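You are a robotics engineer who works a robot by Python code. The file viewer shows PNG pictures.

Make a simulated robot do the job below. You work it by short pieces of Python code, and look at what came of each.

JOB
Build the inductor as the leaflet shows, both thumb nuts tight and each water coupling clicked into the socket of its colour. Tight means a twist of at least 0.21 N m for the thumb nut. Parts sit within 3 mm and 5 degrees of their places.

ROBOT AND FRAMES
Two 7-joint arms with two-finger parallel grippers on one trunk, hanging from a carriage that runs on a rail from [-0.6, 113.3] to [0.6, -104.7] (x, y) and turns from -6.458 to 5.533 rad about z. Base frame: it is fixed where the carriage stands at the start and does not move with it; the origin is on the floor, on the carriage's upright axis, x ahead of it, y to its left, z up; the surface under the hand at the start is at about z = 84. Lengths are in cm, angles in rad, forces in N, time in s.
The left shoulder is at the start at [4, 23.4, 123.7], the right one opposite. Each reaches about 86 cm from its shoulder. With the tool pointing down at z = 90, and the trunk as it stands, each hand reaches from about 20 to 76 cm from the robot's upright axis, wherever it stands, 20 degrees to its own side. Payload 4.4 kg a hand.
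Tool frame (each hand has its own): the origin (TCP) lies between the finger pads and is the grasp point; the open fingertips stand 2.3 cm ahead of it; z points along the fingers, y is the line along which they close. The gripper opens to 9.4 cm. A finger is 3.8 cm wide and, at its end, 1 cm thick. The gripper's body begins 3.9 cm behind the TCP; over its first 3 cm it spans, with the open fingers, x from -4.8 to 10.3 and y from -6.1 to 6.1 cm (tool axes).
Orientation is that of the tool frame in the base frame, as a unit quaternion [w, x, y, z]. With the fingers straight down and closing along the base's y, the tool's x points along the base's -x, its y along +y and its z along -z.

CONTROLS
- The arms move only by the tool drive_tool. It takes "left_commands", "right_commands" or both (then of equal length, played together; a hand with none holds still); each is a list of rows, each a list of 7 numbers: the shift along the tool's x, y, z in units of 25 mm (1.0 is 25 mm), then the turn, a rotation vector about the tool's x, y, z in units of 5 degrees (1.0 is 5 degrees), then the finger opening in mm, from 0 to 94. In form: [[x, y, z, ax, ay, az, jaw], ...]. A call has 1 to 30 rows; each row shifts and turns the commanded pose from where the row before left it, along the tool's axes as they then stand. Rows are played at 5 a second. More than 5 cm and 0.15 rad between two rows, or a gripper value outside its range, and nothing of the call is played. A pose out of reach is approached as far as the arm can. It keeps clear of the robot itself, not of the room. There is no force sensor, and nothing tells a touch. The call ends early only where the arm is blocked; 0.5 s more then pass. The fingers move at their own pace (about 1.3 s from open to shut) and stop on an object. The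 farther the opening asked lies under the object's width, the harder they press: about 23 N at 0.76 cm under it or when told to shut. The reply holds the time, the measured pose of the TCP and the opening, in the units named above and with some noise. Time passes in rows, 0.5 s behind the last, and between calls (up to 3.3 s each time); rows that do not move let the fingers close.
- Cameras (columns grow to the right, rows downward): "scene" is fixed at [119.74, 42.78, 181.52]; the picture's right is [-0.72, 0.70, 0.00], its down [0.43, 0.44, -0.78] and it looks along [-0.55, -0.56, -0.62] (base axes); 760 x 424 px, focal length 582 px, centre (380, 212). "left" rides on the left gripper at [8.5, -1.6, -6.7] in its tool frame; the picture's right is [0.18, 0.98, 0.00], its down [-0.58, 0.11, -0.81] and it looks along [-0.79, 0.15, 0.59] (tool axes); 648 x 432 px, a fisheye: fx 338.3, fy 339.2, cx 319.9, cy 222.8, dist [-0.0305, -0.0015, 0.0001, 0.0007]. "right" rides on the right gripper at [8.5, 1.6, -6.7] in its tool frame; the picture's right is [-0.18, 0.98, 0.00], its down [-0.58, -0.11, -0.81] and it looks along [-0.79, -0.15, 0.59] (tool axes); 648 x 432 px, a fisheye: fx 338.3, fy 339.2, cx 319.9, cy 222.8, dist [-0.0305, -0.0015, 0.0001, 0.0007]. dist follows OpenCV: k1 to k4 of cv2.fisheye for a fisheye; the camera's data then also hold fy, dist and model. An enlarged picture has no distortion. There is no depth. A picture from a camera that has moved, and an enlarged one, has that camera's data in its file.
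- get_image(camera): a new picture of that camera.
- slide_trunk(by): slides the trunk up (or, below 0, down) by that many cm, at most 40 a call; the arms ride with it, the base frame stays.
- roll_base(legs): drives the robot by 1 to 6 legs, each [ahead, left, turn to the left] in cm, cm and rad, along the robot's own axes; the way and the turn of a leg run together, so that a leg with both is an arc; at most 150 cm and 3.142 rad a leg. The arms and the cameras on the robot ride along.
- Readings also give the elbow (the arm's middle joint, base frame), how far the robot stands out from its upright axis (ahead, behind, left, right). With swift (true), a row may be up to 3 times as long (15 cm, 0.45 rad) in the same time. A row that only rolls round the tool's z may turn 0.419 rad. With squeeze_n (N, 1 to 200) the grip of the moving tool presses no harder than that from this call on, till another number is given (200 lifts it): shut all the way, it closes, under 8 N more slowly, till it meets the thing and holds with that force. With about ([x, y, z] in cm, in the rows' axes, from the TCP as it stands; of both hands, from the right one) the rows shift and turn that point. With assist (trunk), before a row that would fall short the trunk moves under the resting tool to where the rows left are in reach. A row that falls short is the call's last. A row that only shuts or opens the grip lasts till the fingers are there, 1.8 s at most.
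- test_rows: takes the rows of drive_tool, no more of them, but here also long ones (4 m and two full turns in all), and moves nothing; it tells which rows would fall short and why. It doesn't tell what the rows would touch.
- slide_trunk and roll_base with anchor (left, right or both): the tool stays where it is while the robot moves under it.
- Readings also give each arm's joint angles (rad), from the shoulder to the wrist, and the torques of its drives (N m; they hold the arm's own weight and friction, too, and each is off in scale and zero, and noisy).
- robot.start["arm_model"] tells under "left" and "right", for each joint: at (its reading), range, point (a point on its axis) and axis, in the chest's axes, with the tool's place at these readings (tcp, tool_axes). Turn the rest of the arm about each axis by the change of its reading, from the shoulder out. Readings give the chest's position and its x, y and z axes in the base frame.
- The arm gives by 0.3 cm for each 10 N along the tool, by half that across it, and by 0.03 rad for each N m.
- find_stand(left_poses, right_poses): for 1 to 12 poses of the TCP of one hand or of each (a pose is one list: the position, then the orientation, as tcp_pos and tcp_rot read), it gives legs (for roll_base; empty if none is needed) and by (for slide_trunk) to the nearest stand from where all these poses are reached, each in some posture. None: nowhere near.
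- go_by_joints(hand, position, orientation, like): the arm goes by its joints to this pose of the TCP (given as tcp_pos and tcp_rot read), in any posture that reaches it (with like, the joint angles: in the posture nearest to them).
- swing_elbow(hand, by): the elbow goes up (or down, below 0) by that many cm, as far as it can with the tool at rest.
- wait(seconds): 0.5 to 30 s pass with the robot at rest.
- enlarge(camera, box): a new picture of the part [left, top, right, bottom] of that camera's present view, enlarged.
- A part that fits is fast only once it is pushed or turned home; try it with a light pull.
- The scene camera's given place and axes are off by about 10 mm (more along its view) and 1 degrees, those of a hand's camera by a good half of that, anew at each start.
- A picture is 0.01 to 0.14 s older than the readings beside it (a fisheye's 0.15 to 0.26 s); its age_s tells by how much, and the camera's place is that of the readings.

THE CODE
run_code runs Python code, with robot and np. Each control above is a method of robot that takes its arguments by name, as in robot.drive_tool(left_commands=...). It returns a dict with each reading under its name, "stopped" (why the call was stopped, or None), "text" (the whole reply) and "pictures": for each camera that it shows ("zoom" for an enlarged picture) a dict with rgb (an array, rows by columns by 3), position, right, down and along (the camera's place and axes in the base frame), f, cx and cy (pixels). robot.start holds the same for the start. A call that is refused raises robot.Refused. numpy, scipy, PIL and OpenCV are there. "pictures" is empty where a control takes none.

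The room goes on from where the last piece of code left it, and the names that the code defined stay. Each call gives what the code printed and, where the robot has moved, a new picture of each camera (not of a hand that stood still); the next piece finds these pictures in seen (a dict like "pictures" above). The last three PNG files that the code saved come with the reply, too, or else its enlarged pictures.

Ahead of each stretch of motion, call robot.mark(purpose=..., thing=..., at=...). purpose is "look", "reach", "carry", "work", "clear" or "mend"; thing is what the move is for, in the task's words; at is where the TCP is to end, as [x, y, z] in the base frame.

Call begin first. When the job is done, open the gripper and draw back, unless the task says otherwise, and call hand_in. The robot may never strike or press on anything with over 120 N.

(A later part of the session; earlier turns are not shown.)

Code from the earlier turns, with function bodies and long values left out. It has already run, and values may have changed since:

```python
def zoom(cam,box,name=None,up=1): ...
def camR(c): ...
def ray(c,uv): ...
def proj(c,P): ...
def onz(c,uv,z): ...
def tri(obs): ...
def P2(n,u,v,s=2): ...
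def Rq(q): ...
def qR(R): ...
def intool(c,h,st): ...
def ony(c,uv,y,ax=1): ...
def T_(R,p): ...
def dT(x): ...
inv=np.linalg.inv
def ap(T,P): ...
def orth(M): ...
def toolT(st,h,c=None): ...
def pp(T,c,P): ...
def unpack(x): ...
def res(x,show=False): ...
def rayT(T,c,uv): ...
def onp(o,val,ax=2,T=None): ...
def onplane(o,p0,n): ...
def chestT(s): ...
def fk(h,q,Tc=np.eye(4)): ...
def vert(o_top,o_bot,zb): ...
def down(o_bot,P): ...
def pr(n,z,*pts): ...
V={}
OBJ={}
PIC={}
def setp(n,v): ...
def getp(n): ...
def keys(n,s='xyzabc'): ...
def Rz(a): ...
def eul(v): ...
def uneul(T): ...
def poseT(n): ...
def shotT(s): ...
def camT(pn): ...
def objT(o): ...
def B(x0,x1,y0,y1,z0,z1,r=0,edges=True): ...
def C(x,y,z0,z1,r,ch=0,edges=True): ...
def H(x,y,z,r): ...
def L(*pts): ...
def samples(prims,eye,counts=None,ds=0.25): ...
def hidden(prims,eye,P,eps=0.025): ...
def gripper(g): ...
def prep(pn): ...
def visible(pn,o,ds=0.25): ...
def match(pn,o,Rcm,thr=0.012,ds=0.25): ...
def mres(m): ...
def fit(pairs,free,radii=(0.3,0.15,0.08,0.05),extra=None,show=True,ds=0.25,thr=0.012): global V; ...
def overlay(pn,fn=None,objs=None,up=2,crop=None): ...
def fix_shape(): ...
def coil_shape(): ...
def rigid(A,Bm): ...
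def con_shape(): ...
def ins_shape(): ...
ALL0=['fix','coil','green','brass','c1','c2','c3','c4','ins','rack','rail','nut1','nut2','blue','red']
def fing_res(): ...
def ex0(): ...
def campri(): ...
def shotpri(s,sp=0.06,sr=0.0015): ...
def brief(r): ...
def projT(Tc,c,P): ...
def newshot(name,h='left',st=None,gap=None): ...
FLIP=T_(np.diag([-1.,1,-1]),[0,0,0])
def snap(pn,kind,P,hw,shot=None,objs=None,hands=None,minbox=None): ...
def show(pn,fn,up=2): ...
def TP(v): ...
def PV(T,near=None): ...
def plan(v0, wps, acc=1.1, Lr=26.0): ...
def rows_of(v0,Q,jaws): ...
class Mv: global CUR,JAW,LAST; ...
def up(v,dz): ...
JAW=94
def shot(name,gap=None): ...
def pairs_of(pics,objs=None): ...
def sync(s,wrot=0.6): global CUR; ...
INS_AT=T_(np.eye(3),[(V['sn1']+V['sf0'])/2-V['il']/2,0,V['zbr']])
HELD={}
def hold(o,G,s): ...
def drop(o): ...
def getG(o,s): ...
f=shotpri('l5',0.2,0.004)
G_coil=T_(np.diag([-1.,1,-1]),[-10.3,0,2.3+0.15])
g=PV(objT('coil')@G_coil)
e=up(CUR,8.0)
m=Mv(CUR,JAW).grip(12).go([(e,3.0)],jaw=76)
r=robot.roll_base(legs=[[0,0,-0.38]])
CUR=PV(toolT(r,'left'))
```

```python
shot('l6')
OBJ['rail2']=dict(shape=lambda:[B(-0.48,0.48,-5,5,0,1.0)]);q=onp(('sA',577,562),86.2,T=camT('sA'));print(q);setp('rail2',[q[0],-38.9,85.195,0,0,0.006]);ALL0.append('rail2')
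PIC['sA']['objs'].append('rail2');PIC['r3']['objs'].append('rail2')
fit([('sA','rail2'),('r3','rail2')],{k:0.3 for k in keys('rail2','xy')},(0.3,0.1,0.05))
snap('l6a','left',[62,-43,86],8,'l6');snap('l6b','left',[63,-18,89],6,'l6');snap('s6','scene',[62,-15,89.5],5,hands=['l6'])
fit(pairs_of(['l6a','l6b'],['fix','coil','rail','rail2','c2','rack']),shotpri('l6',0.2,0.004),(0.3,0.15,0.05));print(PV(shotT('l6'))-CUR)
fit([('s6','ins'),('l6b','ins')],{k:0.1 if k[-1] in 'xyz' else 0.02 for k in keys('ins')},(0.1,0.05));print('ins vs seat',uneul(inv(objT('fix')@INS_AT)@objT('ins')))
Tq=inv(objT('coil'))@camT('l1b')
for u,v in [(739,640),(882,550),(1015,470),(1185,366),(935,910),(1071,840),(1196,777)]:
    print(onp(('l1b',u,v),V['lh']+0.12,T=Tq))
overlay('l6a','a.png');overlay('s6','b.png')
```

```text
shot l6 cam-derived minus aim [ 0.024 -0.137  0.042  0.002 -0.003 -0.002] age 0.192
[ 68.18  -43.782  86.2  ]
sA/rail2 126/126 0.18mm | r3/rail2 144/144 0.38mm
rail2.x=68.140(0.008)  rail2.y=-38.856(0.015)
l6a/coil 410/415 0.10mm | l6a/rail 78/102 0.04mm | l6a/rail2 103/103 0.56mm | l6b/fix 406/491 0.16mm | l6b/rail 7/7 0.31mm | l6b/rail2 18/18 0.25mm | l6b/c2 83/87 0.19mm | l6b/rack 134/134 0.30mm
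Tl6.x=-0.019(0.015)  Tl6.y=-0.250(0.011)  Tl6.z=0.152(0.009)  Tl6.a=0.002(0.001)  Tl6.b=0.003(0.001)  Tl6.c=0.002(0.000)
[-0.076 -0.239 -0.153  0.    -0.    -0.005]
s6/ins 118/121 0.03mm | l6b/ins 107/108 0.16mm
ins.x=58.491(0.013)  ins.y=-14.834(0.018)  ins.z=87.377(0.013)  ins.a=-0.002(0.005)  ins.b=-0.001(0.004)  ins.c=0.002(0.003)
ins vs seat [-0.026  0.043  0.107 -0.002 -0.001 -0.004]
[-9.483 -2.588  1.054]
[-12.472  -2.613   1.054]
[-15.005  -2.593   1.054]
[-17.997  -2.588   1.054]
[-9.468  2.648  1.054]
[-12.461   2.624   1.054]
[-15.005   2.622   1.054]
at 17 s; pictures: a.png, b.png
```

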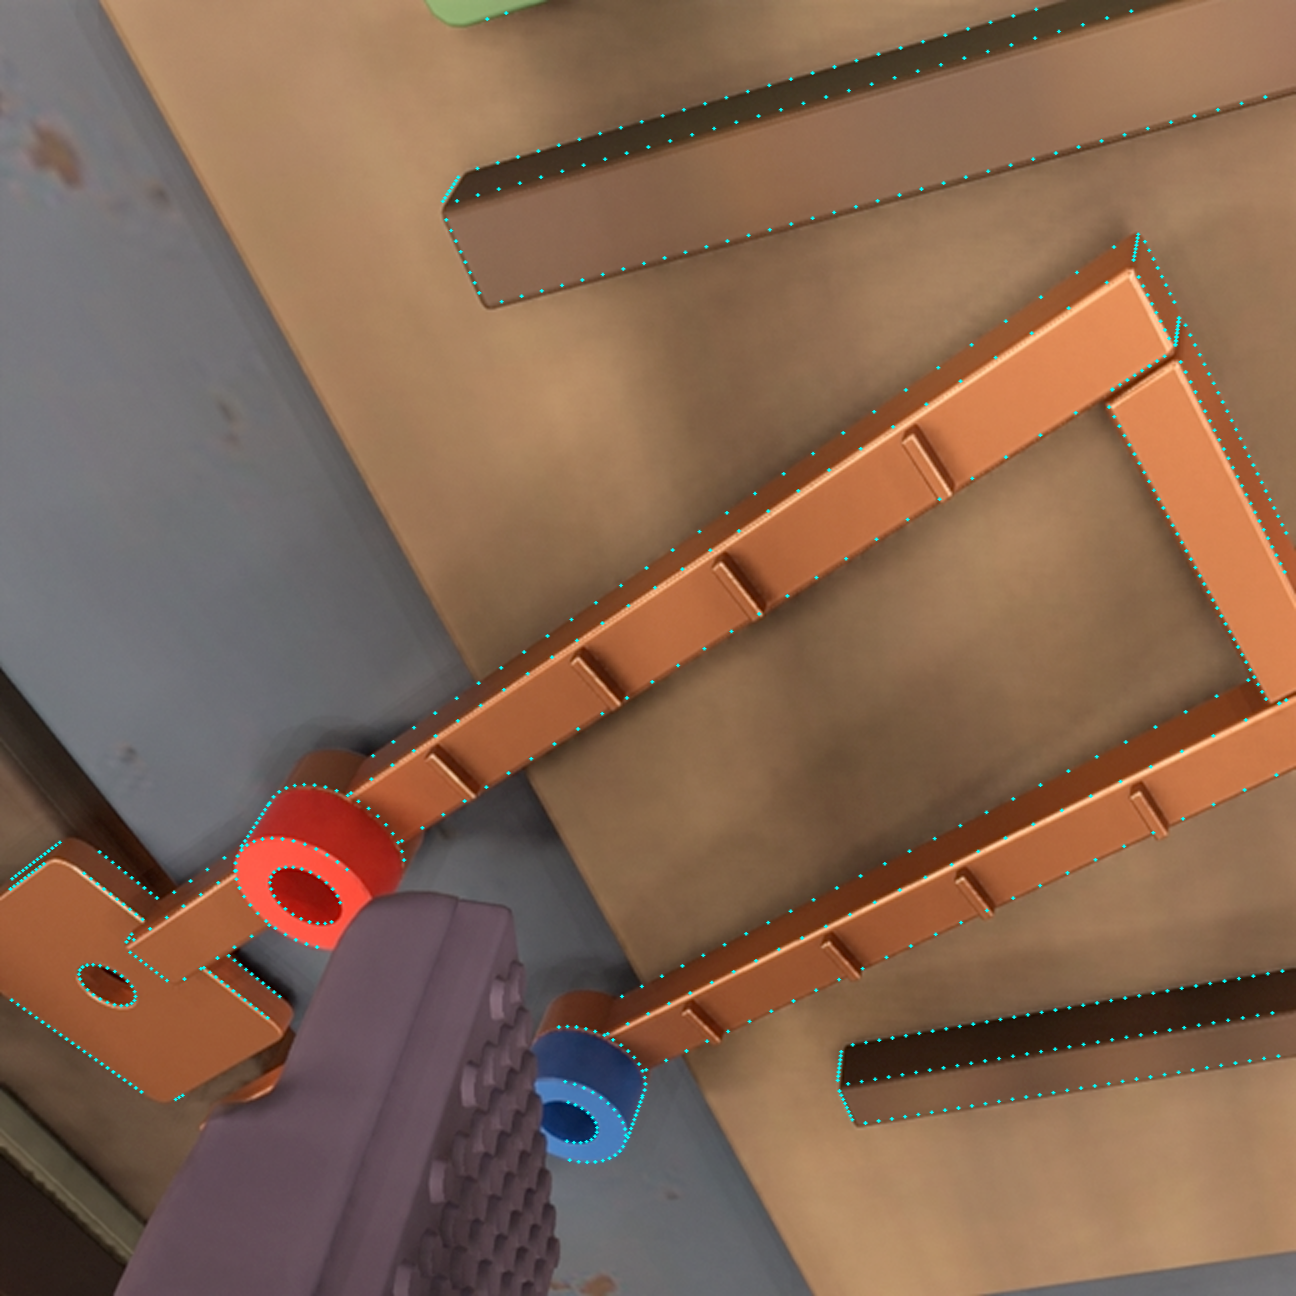

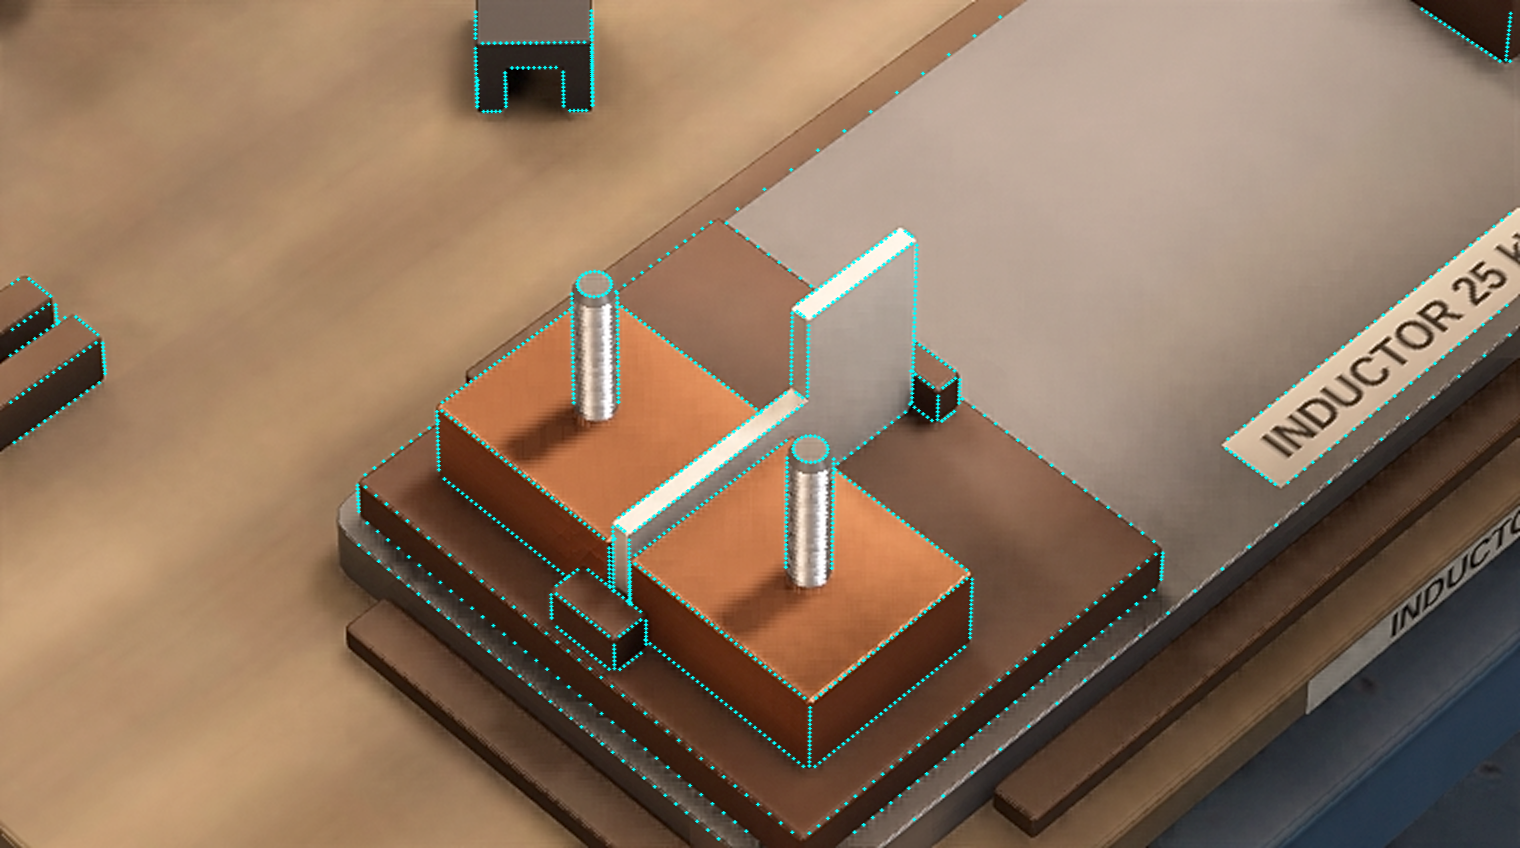

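```python
V.update(rg0=-9.48,rg1=-12.47,rg2=-15.0,rg3=-18.0)
sync('l6',0.7)
G_coil=T_(np.diag([-1.,1,-1]),[-10.0,0,2.3+0.22])
g=PV(objT('coil')@G_coil)
def back(v,d): return PV(TP(v)@T_(np.eye(3),[0,0,-d]),v[5])
m=Mv(CUR,JAW).go([(back(g,5.5),3.5,3.0),(g,1.2)],jaw=70).grip(70,1).test()
print(np.array(m.Q))
robot.mark(purpose='reach',thing='coil',at=list(g[:3]));r=m.run()
shot('l7');snap('l7a','left',[64.5,-50,86],6,'l7');snap('l7b','left',[61,-40,86],6,'l7');snap('s7','scene',[63,-46,87],5,hands=['l7'])
fit(pairs_of(['l7a','l7b'],['coil','rail','rail2']),shotpri('l7',0.2,0.005),(0.25,0.12,0.05));print(PV(shotT('l7'),CUR[5])-CUR)
print(uneul(getG('coil','l7')@FLIP))
overlay('l7a','a.png');overlay('s7','b.png')
```

```text
14 rows: every row is in reach
[[ 59.183 -38.483  99.534   0.003   0.002  -0.406]
 [ 59.452 -39.038  99.105   0.005   0.009  -0.461]
 [ 59.899 -39.963  98.389   0.008   0.02   -0.553]
 [ 60.468 -41.139  97.479   0.013   0.033  -0.67 ]
 [ 61.041 -42.322  96.562   0.017   0.047  -0.788]
 [ 61.613 -43.506  95.646   0.021   0.061  -0.906]
 [ 62.186 -44.69   94.729   0.026   0.075  -1.024]
 [ 62.729 -45.809  93.834   0.03    0.088  -1.136]
 [ 63.046 -46.368  92.322   0.032   0.095  -1.201]
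 [ 63.124 -46.38   90.682   0.033   0.097  -1.218]
 [ 63.124 -46.261  89.465   0.033   0.097  -1.219]
 [ 63.121 -46.139  88.283   0.033   0.097  -1.219]
 [ 63.12  -46.084  87.743   0.033   0.097  -1.219]
 [ 63.12  -46.084  87.743   0.033   0.097  -1.219]]
t 20.3 rows 14 stopped None | aim [ 63.12  -46.084  87.743   0.033   0.097  -1.219] read-aim [ 0.23   0.284  0.077  0.004 -0.001  0.003] gap 6.97
   q [1.07, 0.518, -1.36, 1.084, 1.175, -1.429, 0.082] tau [23.86, 4.19, 11.65, 3.16, -0.12, -0.24, 0.08] elbow [51.81, -18.3, 112.69] chest z 128.53
shot l7 cam-derived minus aim [0.191 0.095 0.103 0.004 0.002 0.004] age 0.189
l7a/coil 283/318 0.12mm | l7b/coil 329/399 0.22mm | l7b/rail2 69/78 0.16mm
Tl7.x=0.242(0.023)  Tl7.y=0.156(0.006)  Tl7.z=-0.048(0.013)  Tl7.a=0.001(0.001)  Tl7.b=-0.003(0.001)  Tl7.c=-0.008(0.001)
[ 0.063  0.274  0.078  0.004 -0.002  0.012]
[-10.242   0.155   2.569   0.002  -0.001   0.012]
at 20 s; pictures: scene, left, a.png, b.png
```

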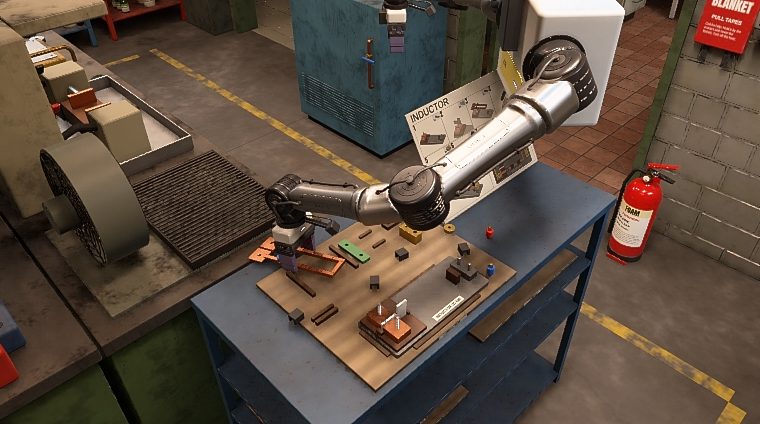

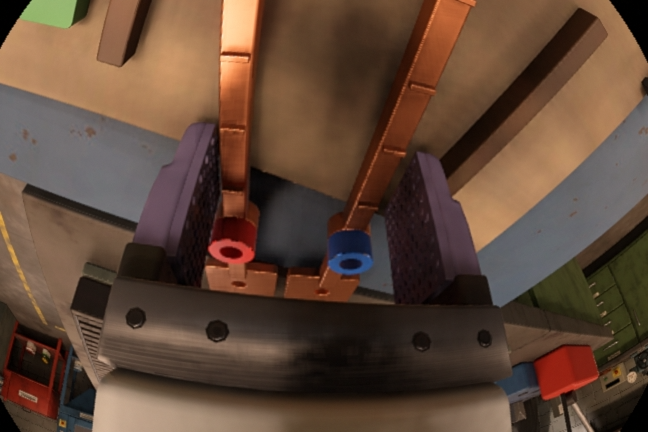

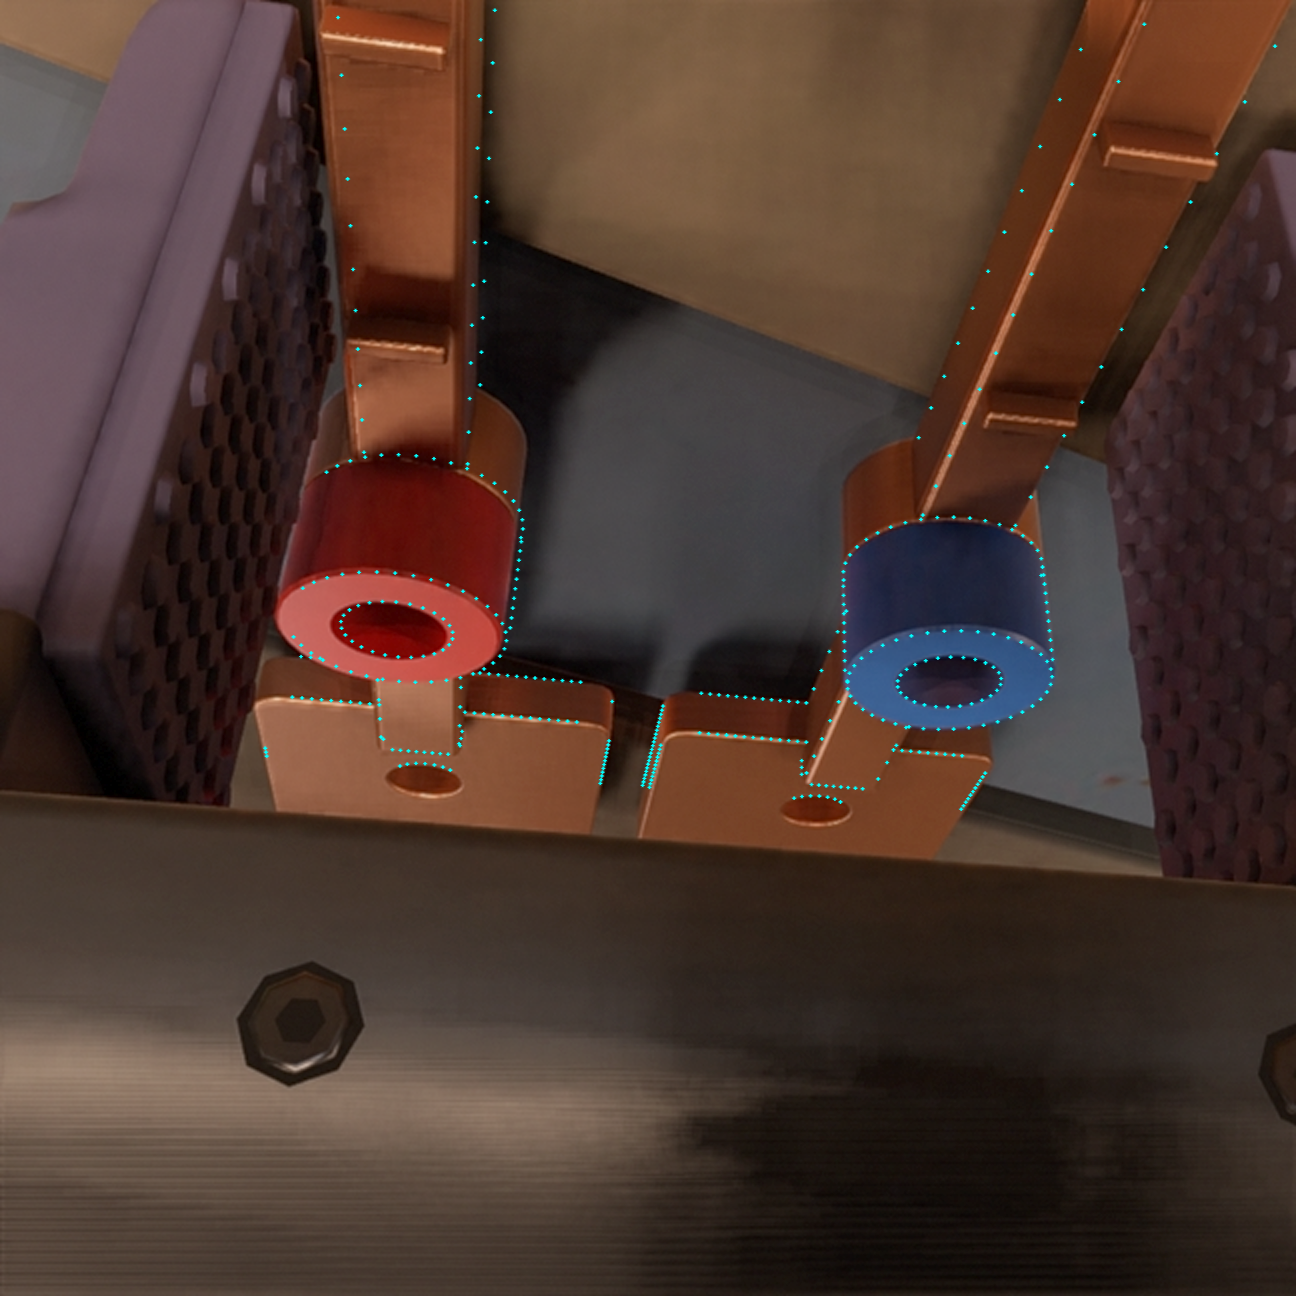

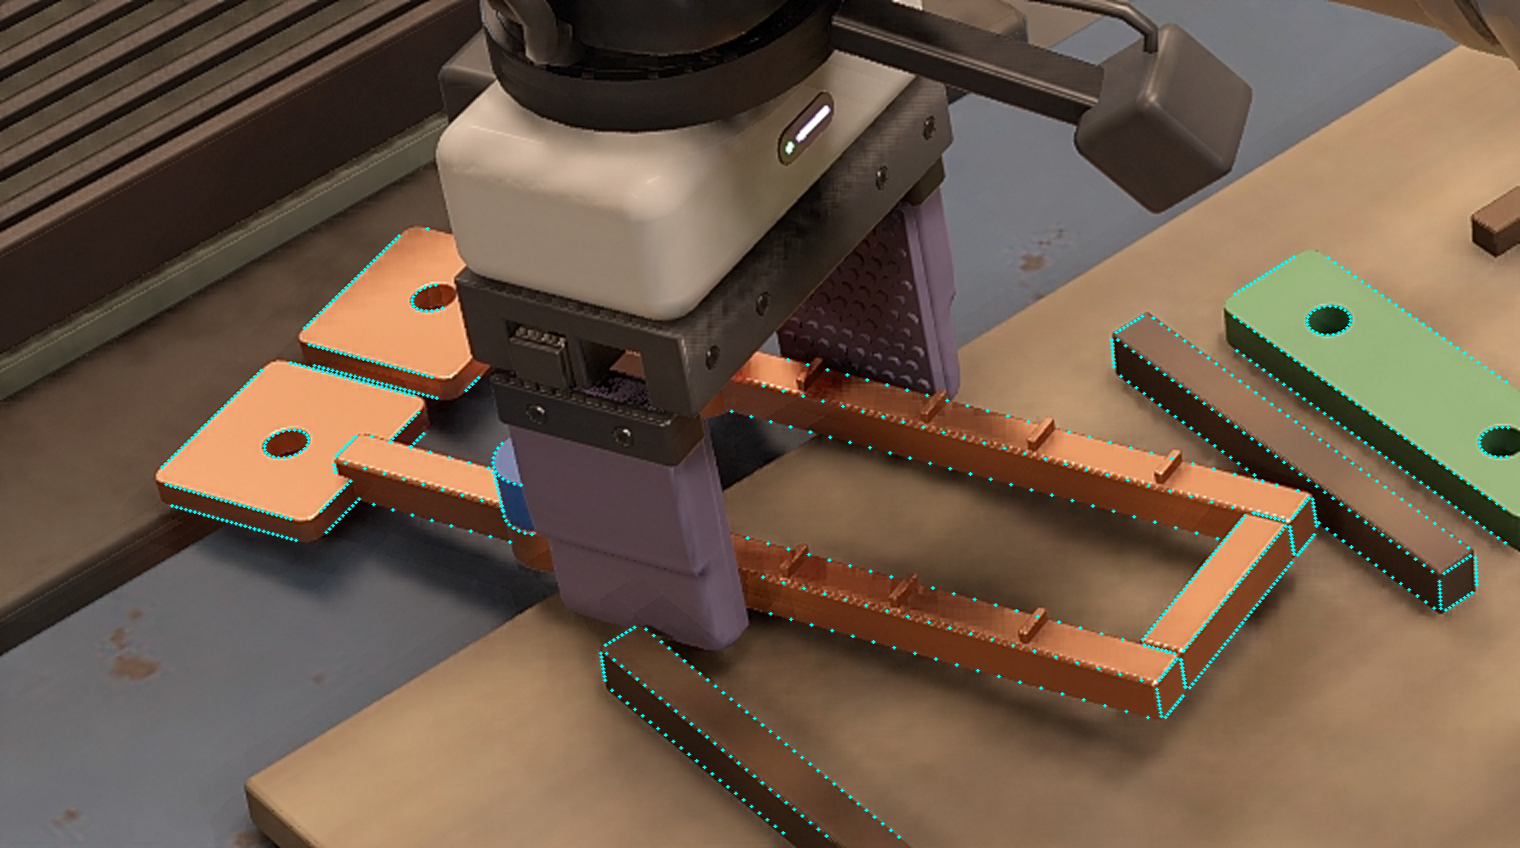

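```python
setp('Tl7',[0.19,0.27,-0.05,0,0,0])
fit(pairs_of(['l7a','l7b'],['coil','rail','rail2']),shotpri('l7',0.25,0.005),(0.1,0.06,0.04));print(PV(shotT('l7'),CUR[5])-CUR)
print(uneul(getG('coil','l7')@FLIP))
overlay('l7a','a.png')
```

```text
l7a/coil 305/312 0.10mm | l7b/coil 384/391 0.12mm | l7b/rail2 32/77 0.06mm
Tl7.x=0.151(0.020)  Tl7.y=0.234(0.004)  Tl7.z=0.000(0.009)  Tl7.a=0.001(0.001)  Tl7.b=-0.003(0.001)  Tl7.c=0.000(0.001)
[ 0.167  0.222  0.023  0.003 -0.001  0.004]
[-10.152   0.233   2.521   0.003  -0.001   0.004]
at 20 s; pictures: a.png
```

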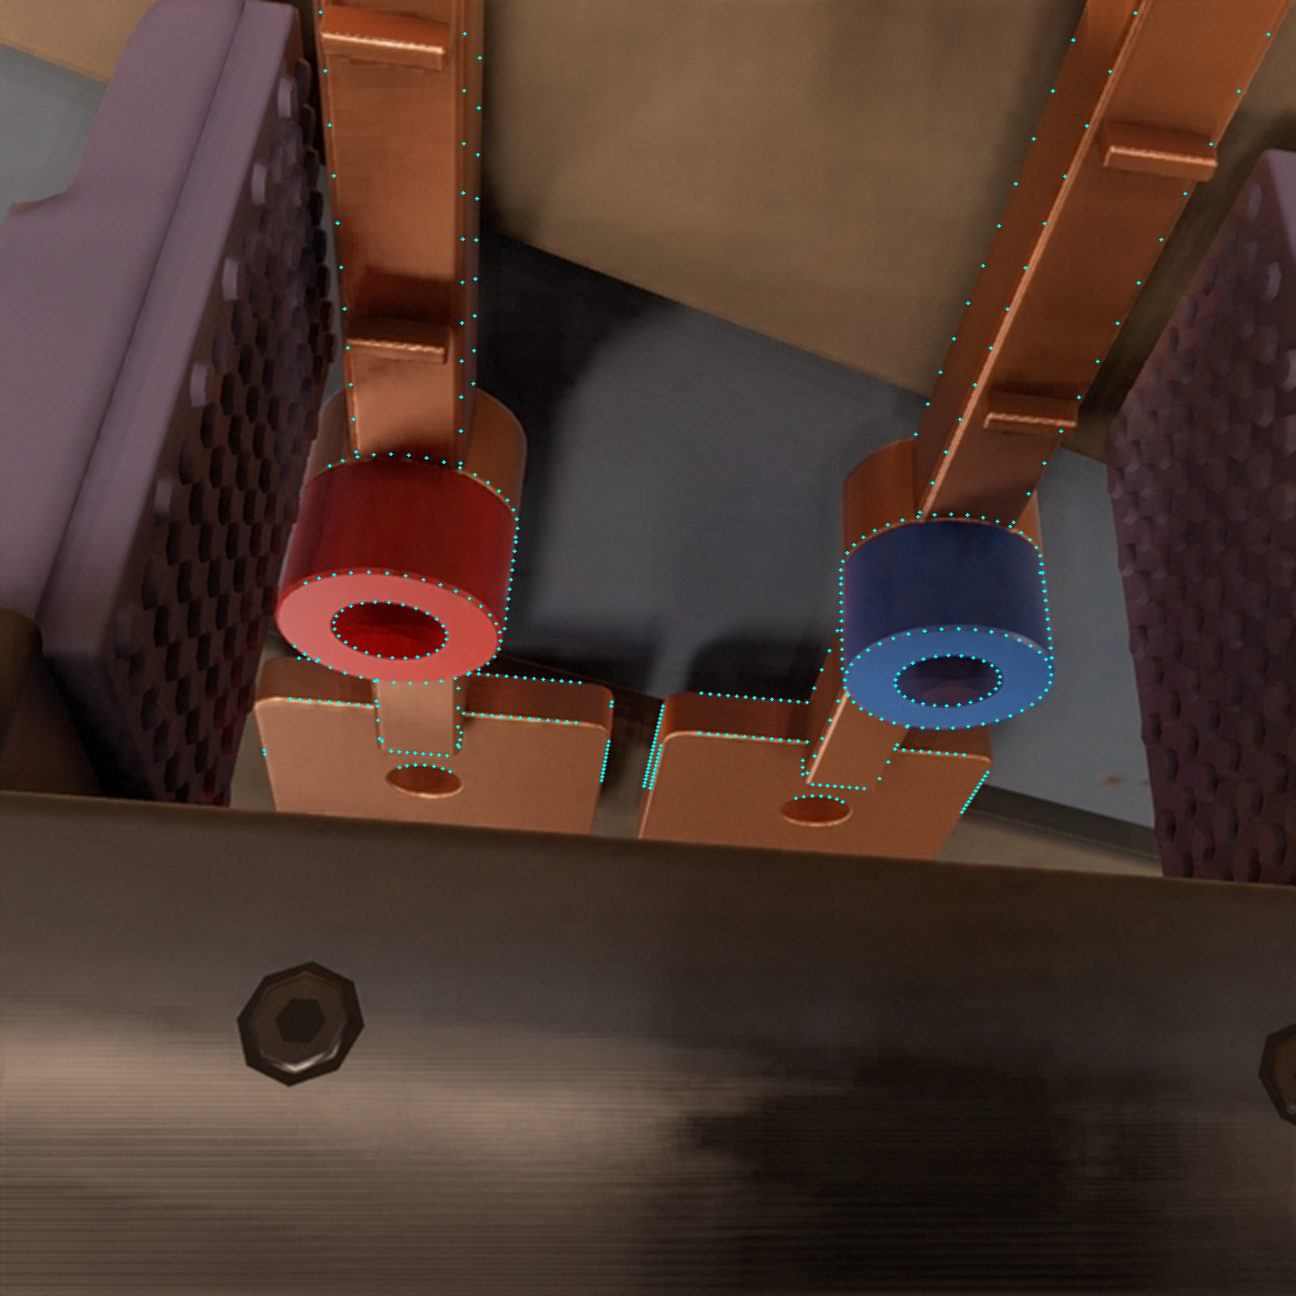

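```python
sync('l7',0.8)
g=PV(objT('coil')@G_coil)
m=Mv(CUR,JAW).go([(g,0.5)]).grip(0)
r=m.run();assert 5.7<r['left_finger_gap']<6.3
p=PV(objT('fix')@G_coil);print(p)
a=up(g,97.3-g[2]);a[3:5]*=0.4
m=Mv(CUR,JAW).go([(up(g,1.2),1.2,1.0),(a,2.8,5.0),(up(p,97.3-p[2]),3.2,1.6),(up(p,V['sz']+0.55),1.0)],acc=0.8).grip(0,1).test()
print(np.array(m.Q))
robot.mark(purpose='carry',thing='coil',at=list(p[:3]));r=m.run()
```

```text
t 21.9 rows 3 stopped None | aim [ 63.12  -46.084  87.743   0.033   0.097  -1.219] read-aim [-0.1   -0.156 -0.003  0.006  0.001 -0.006] gap 6.2
   q [1.068, 0.513, -1.358, 1.084, 1.173, -1.433, 0.08] tau [24.03, 4.78, 11.39, 3.32, 0.07, -0.34, -0.03] elbow [52.01, -18.41, 112.98] chest z 128.53
[ 53.52  -14.909  91.575   0.      0.      0.006]
24 rows: every row is in reach
[[ 63.12  -46.084  88.119   0.033   0.097  -1.219]
 [ 63.12  -46.084  89.243   0.032   0.094  -1.219]
 [ 63.12  -46.084  91.092   0.028   0.082  -1.219]
 [ 63.101 -46.021  93.625   0.022   0.065  -1.216]
 [ 62.918 -45.428  95.749   0.017   0.049  -1.193]
 [ 62.553 -44.243  96.952   0.013   0.039  -1.146]
 [ 61.979 -42.378  97.3     0.012   0.034  -1.073]
 [ 61.326 -40.258  97.3     0.011   0.032  -0.99 ]
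 [ 60.673 -38.138  97.3     0.01    0.029  -0.906]
 [ 60.02  -36.017  97.3     0.009   0.026  -0.823]
 [ 59.367 -33.897  97.3     0.008   0.024  -0.74 ]
 [ 58.714 -31.777  97.3     0.007   0.021  -0.656]
 [ 58.061 -29.656  97.3     0.006   0.018  -0.573]
 [ 57.408 -27.536  97.3     0.005   0.016  -0.49 ]
 [ 56.755 -25.416  97.3     0.004   0.013  -0.406]
 [ 56.102 -23.295  97.3     0.004   0.01   -0.323]
 [ 55.449 -21.175  97.3     0.003   0.008  -0.24 ]
 [ 54.797 -19.055  97.3     0.002   0.005  -0.156]
 [ 54.221 -17.186  97.3     0.001   0.003  -0.083]
 [ 53.804 -15.832  97.289   0.      0.001  -0.03 ]
 [ 53.571 -15.074  96.702   0.      0.      0.   ]
 [ 53.52  -14.909  95.65    0.      0.      0.006]
 [ 53.52  -14.909  95.274   0.      0.      0.006]
 [ 53.52  -14.909  95.274   0.      0.      0.006]]
t 26.8 rows 24 stopped None | aim [ 53.52  -14.909  95.274   0.      0.      0.006] read-aim [-0.16  -0.101  0.186  0.     0.004 -0.004] gap 6.2
   q [0.672, 1.48, -1.182, 2.149, 1.22, -1.196, 1.45] tau [10.09, 17.96, 13.84, 3.22, -0.11, -0.21, 0.01] elbow [46.94, 14.11, 124.8] chest z 128.82
at 27 s; pictures: scene, left
```

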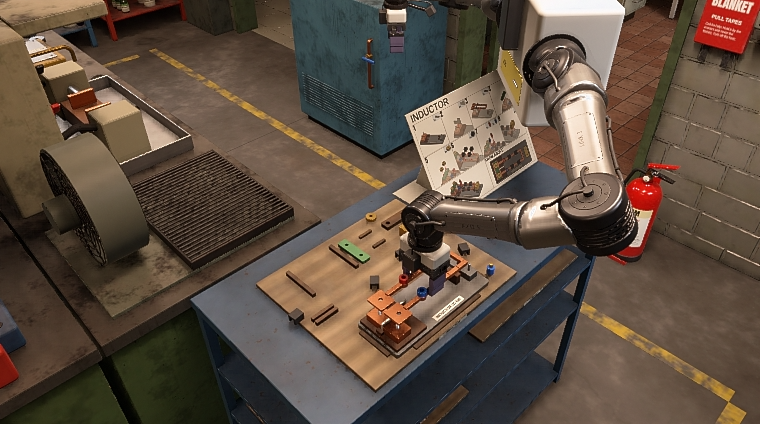

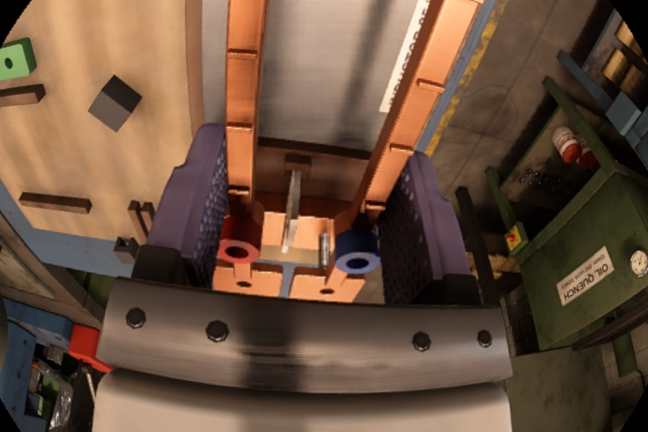

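```python
shot('l8');hold('coil',G_coil,'l8')
snap('l8a','left',[60,-14.9,91],5.0,'l8');snap('l8b','left',[52,-14.9,92],6.5,'l8');snap('l8c','left',[57,-28,86],8,'l8')
snap('s8','scene',[61,-15,91.5],5,hands=['l8']);snap('s8b','scene',[45,-15,91.5],5,hands=['l8'])
fit(pairs_of(['l8a','l8b'],['coil']),{k:0.2 if k[-1] in 'xyz' else 0.02 for k in keys('coil')},(0.2,0.1,0.05))
fit(pairs_of(['l8a','l8b','l8c'],['fix','ins','c2','rail','rail2','green']),shotpri('l8',0.2,0.005),(0.25,0.12,0.06))
f=shotpri('l8',0.2,0.005);f.update({k:0.1 if k[-1] in 'xyz' else 0.02 for k in keys('coil')})
fit(pairs_of(['l8a','l8b','l8c'],['fix','ins','c2','green','coil'])+pairs_of(['s8','s8b'],['coil']),f,(0.1,0.06,0.04));print(PV(shotT('l8'))-CUR)
print('coil vs seat',uneul(inv(objT('fix'))@objT('coil')))
overlay('l8a','a.png');overlay('l8b','b.png');overlay('s8','c.png')
```

```text
shot l8 cam-derived minus aim [-0.061 -0.075  0.32   0.001  0.006 -0.004] age 0.176
l8a/coil 263/267 0.08mm | l8b/coil 341/343 0.14mm
coil.x=10.008(0.022)  coil.y=0.045(0.008)  coil.z=-2.493(0.015)  coil.a=-0.003(0.002)  coil.b=0.001(0.001)  coil.c=0.005(0.001)
l8a/fix 184/190 0.13mm | l8a/ins 115/115 0.08mm | l8b/fix 240/243 0.17mm | l8b/ins 115/115 0.17mm | l8b/c2 3/3 0.07mm | l8c/fix 136/137 0.34mm | l8c/ins 52/52 0.23mm | l8c/c2 66/66 0.13mm | l8c/rail 142/144 0.50mm | l8c/rail2 143/144 0.30mm | l8c/green 126/126 0.08mm
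Tl8.x=0.220(0.012)  Tl8.y=0.107(0.007)  Tl8.z=-0.175(0.010)  Tl8.a=0.000(0.001)  Tl8.b=-0.001(0.001)  Tl8.c=-0.002(0.000)
l8a/fix 180/190 0.12mm | l8a/ins 115/115 0.07mm | l8a/coil 257/268 0.10mm | l8b/fix 240/243 0.15mm | l8b/ins 115/115 0.18mm | l8b/c2 3/3 0.04mm | l8b/coil 341/344 0.13mm | l8c/fix 136/137 0.34mm | l8c/ins 52/52 0.23mm | l8c/c2 66/66 0.11mm | l8c/green 126/126 0.08mm | l8c/coil 74/87 0.16mm | s8/coil 456/458 0.10mm | s8b/coil 303/304 0.12mm
Tl8.x=0.220(0.011)  Tl8.y=0.108(0.005)  Tl8.z=-0.169(0.007)  Tl8.a=0.001(0.000)  Tl8.b=-0.001(0.001)  Tl8.c=-0.002(0.000)  coil.x=10.040(0.010)  coil.y=0.039(0.005)  coil.z=-2.499(0.009)  coil.a=-0.004(0.001)  coil.b=-0.001(0.001)  coil.c=0.004(0.000)
[-0.219  0.107  0.171  0.     0.004 -0.002]
coil vs seat [-0.19   0.125  3.846 -0.003  0.004  0.002]
at 27 s; pictures: a.png, b.png, c.png
```

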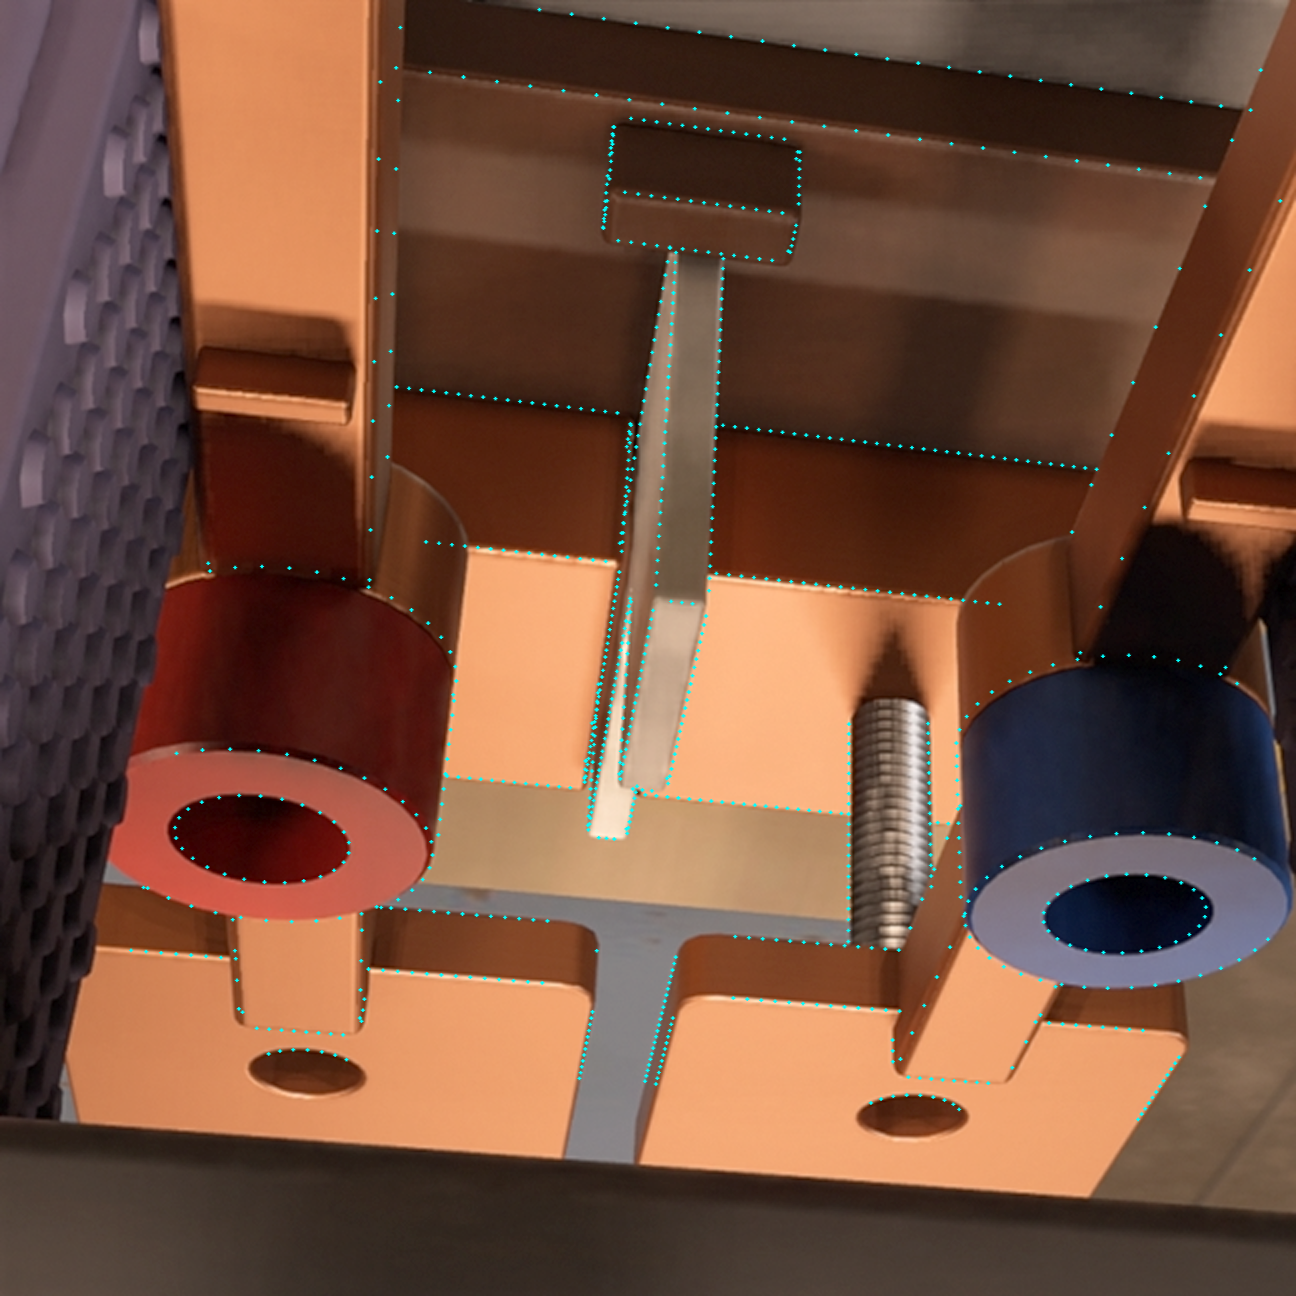

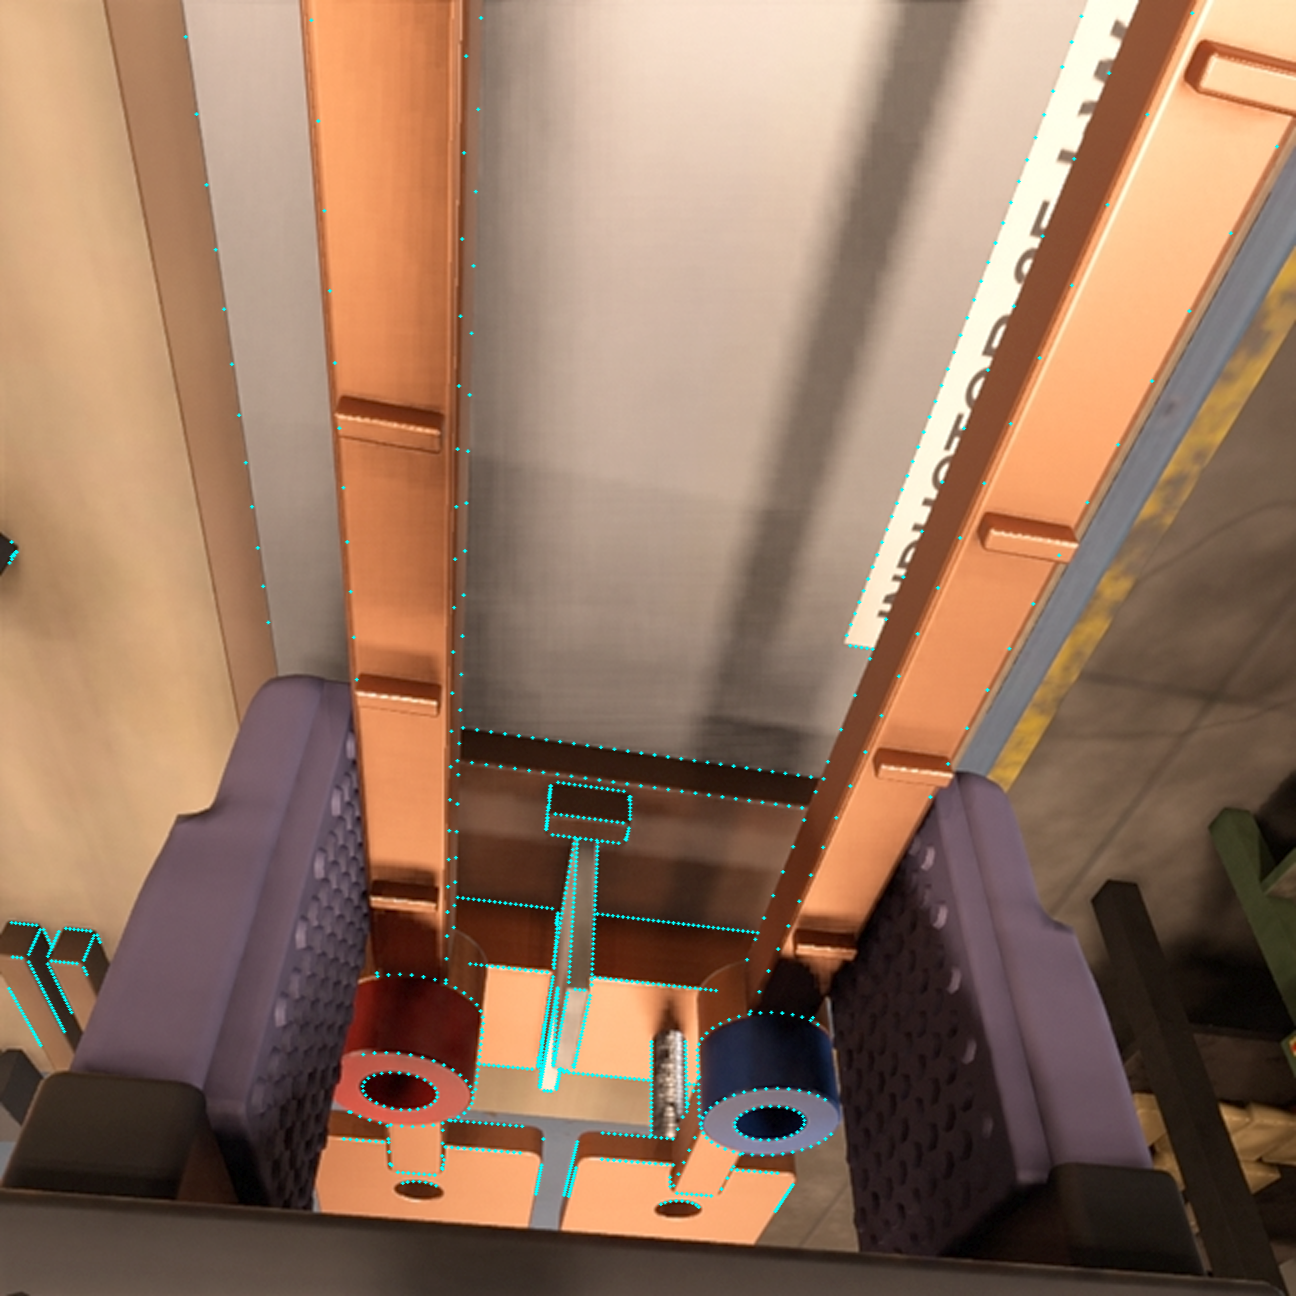

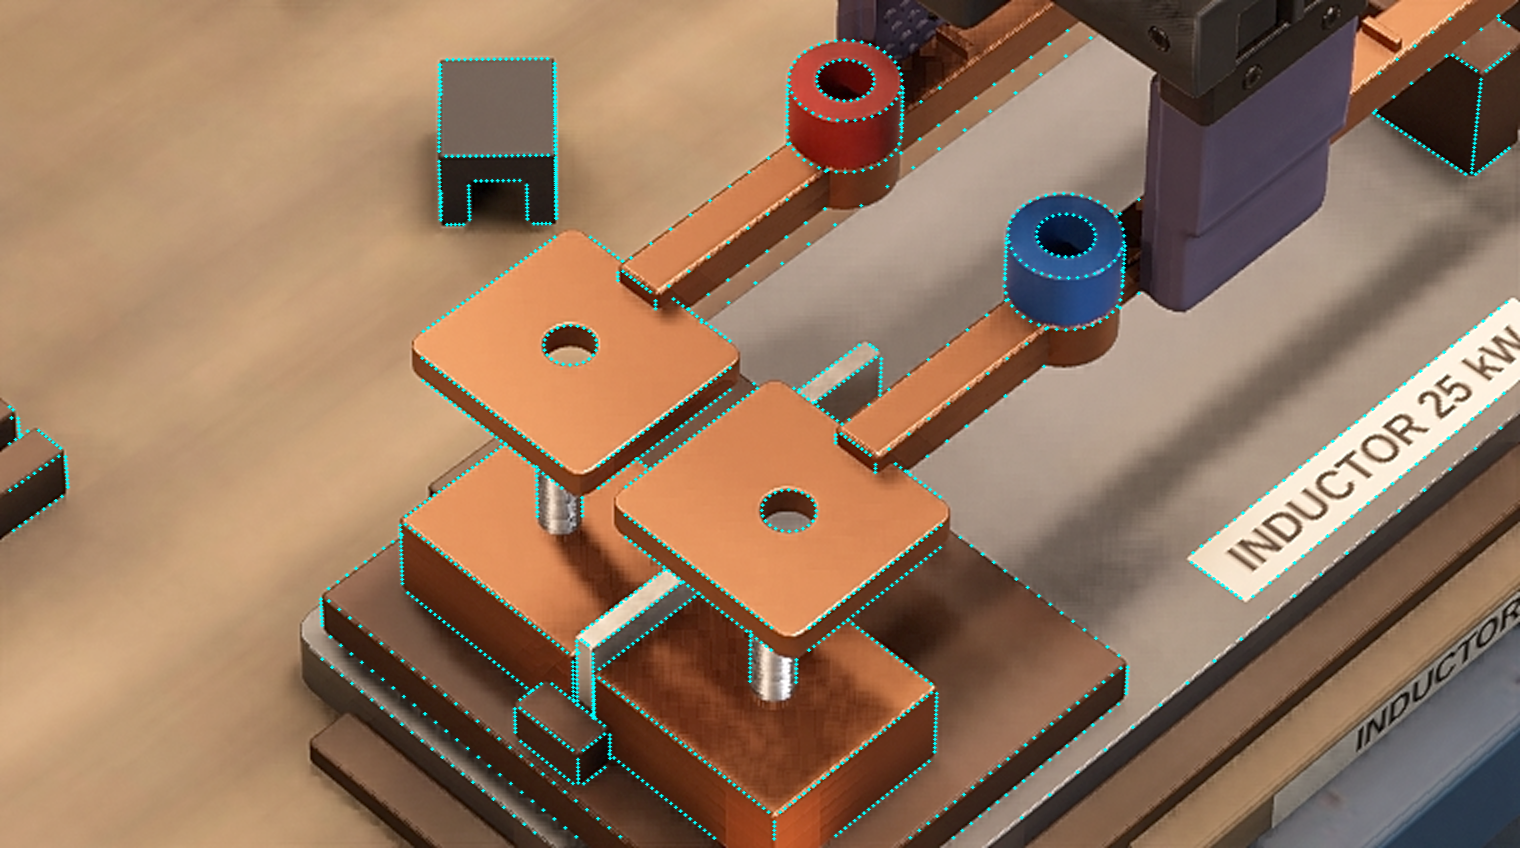

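```python
V['bor']=0.9
sync('l8',1.0);G=getG('coil','l8');p=PV(objT('fix')@G);print(CUR,p)
m=Mv(CUR,JAW).go([(up(p,3.45),0.4,0.15),(up(p,2.65),0.35)],acc=0.5).grip(0,1);r=m.run()
def look_coil(s):
    shot(s);HELD['s']=s;z=CUR[2]
    snap(s+'a','left',[60,-14.9,z-4],5.0,s);snap(s+'b','left',[52,-14.9,z-3.3],6.5,s);snap(s+'c','left',[57,-28,86],8,s)
    snap('s'+s,'scene',[61,-15,91],5,hands=[s])
    fit(pairs_of([s+'a',s+'b',s+'c'],['fix','ins','c2','green']),shotpri(s,0.2,0.005),(0.2,0.1,0.06),show=False)
    f=shotpri(s,0.2,0.005);f.update({k:0.1 if k[-1] in 'xyz' else 0.02 for k in keys('coil')})
    fit(pairs_of([s+'a',s+'b',s+'c'],['fix','ins','c2','green','coil'])+pairs_of(['s'+s],['coil']),f,(0.1,0.06,0.04));print(PV(shotT(s))-CUR)
    print('coil vs seat',uneul(inv(objT('fix'))@objT('coil')))
look_coil('l9');overlay('sl9','c.png')
```

```text
[ 53.301 -14.802  95.445   0.      0.004   0.004] [ 53.482 -14.916  91.56    0.004   0.001   0.002]
t 28.2 rows 6 stopped None | aim [ 53.482 -14.916  94.21    0.004   0.001   0.002] read-aim [ 0.128 -0.254 -0.11  -0.004 -0.007  0.006] gap 6.2
   q [0.656, 1.459, -1.192, 2.128, 1.185, -1.18, 1.463] tau [9.82, 16.76, 13.58, 3.31, -0.13, 0.29, -0.22] elbow [47.09, 13.95, 123.82] chest z 128.82
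shot l9 cam-derived minus aim [ 0.111 -0.07   0.049 -0.002 -0.007  0.005] age 0.18
l9a/fix 170/175 0.09mm | l9a/ins 105/107 0.09mm | l9a/coil 261/266 0.08mm | l9b/fix 186/186 0.16mm | l9b/ins 107/107 0.12mm | l9b/coil 337/342 0.13mm | l9c/fix 150/152 0.33mm | l9c/ins 51/51 0.17mm | l9c/c2 67/67 0.10mm | l9c/green 98/98 0.06mm | l9c/coil 93/97 0.24mm | sl9/coil 464/464 0.10mm
Tl9.x=-0.005(0.008)  Tl9.y=-0.089(0.005)  Tl9.z=0.130(0.009)  Tl9.a=0.000(0.001)  Tl9.b=0.002(0.001)  Tl9.c=0.001(0.000)  coil.x=9.980(0.007)  coil.y=0.032(0.005)  coil.z=-2.479(0.008)  coil.a=-0.004(0.001)  coil.b=0.000(0.001)  coil.c=0.004(0.000)
[ 0.007 -0.089 -0.13  -0.003 -0.006  0.004]
coil vs seat [-0.04  -0.059  2.597 -0.003 -0.005  0.004]
at 28 s; pictures: scene, left, c.png
```

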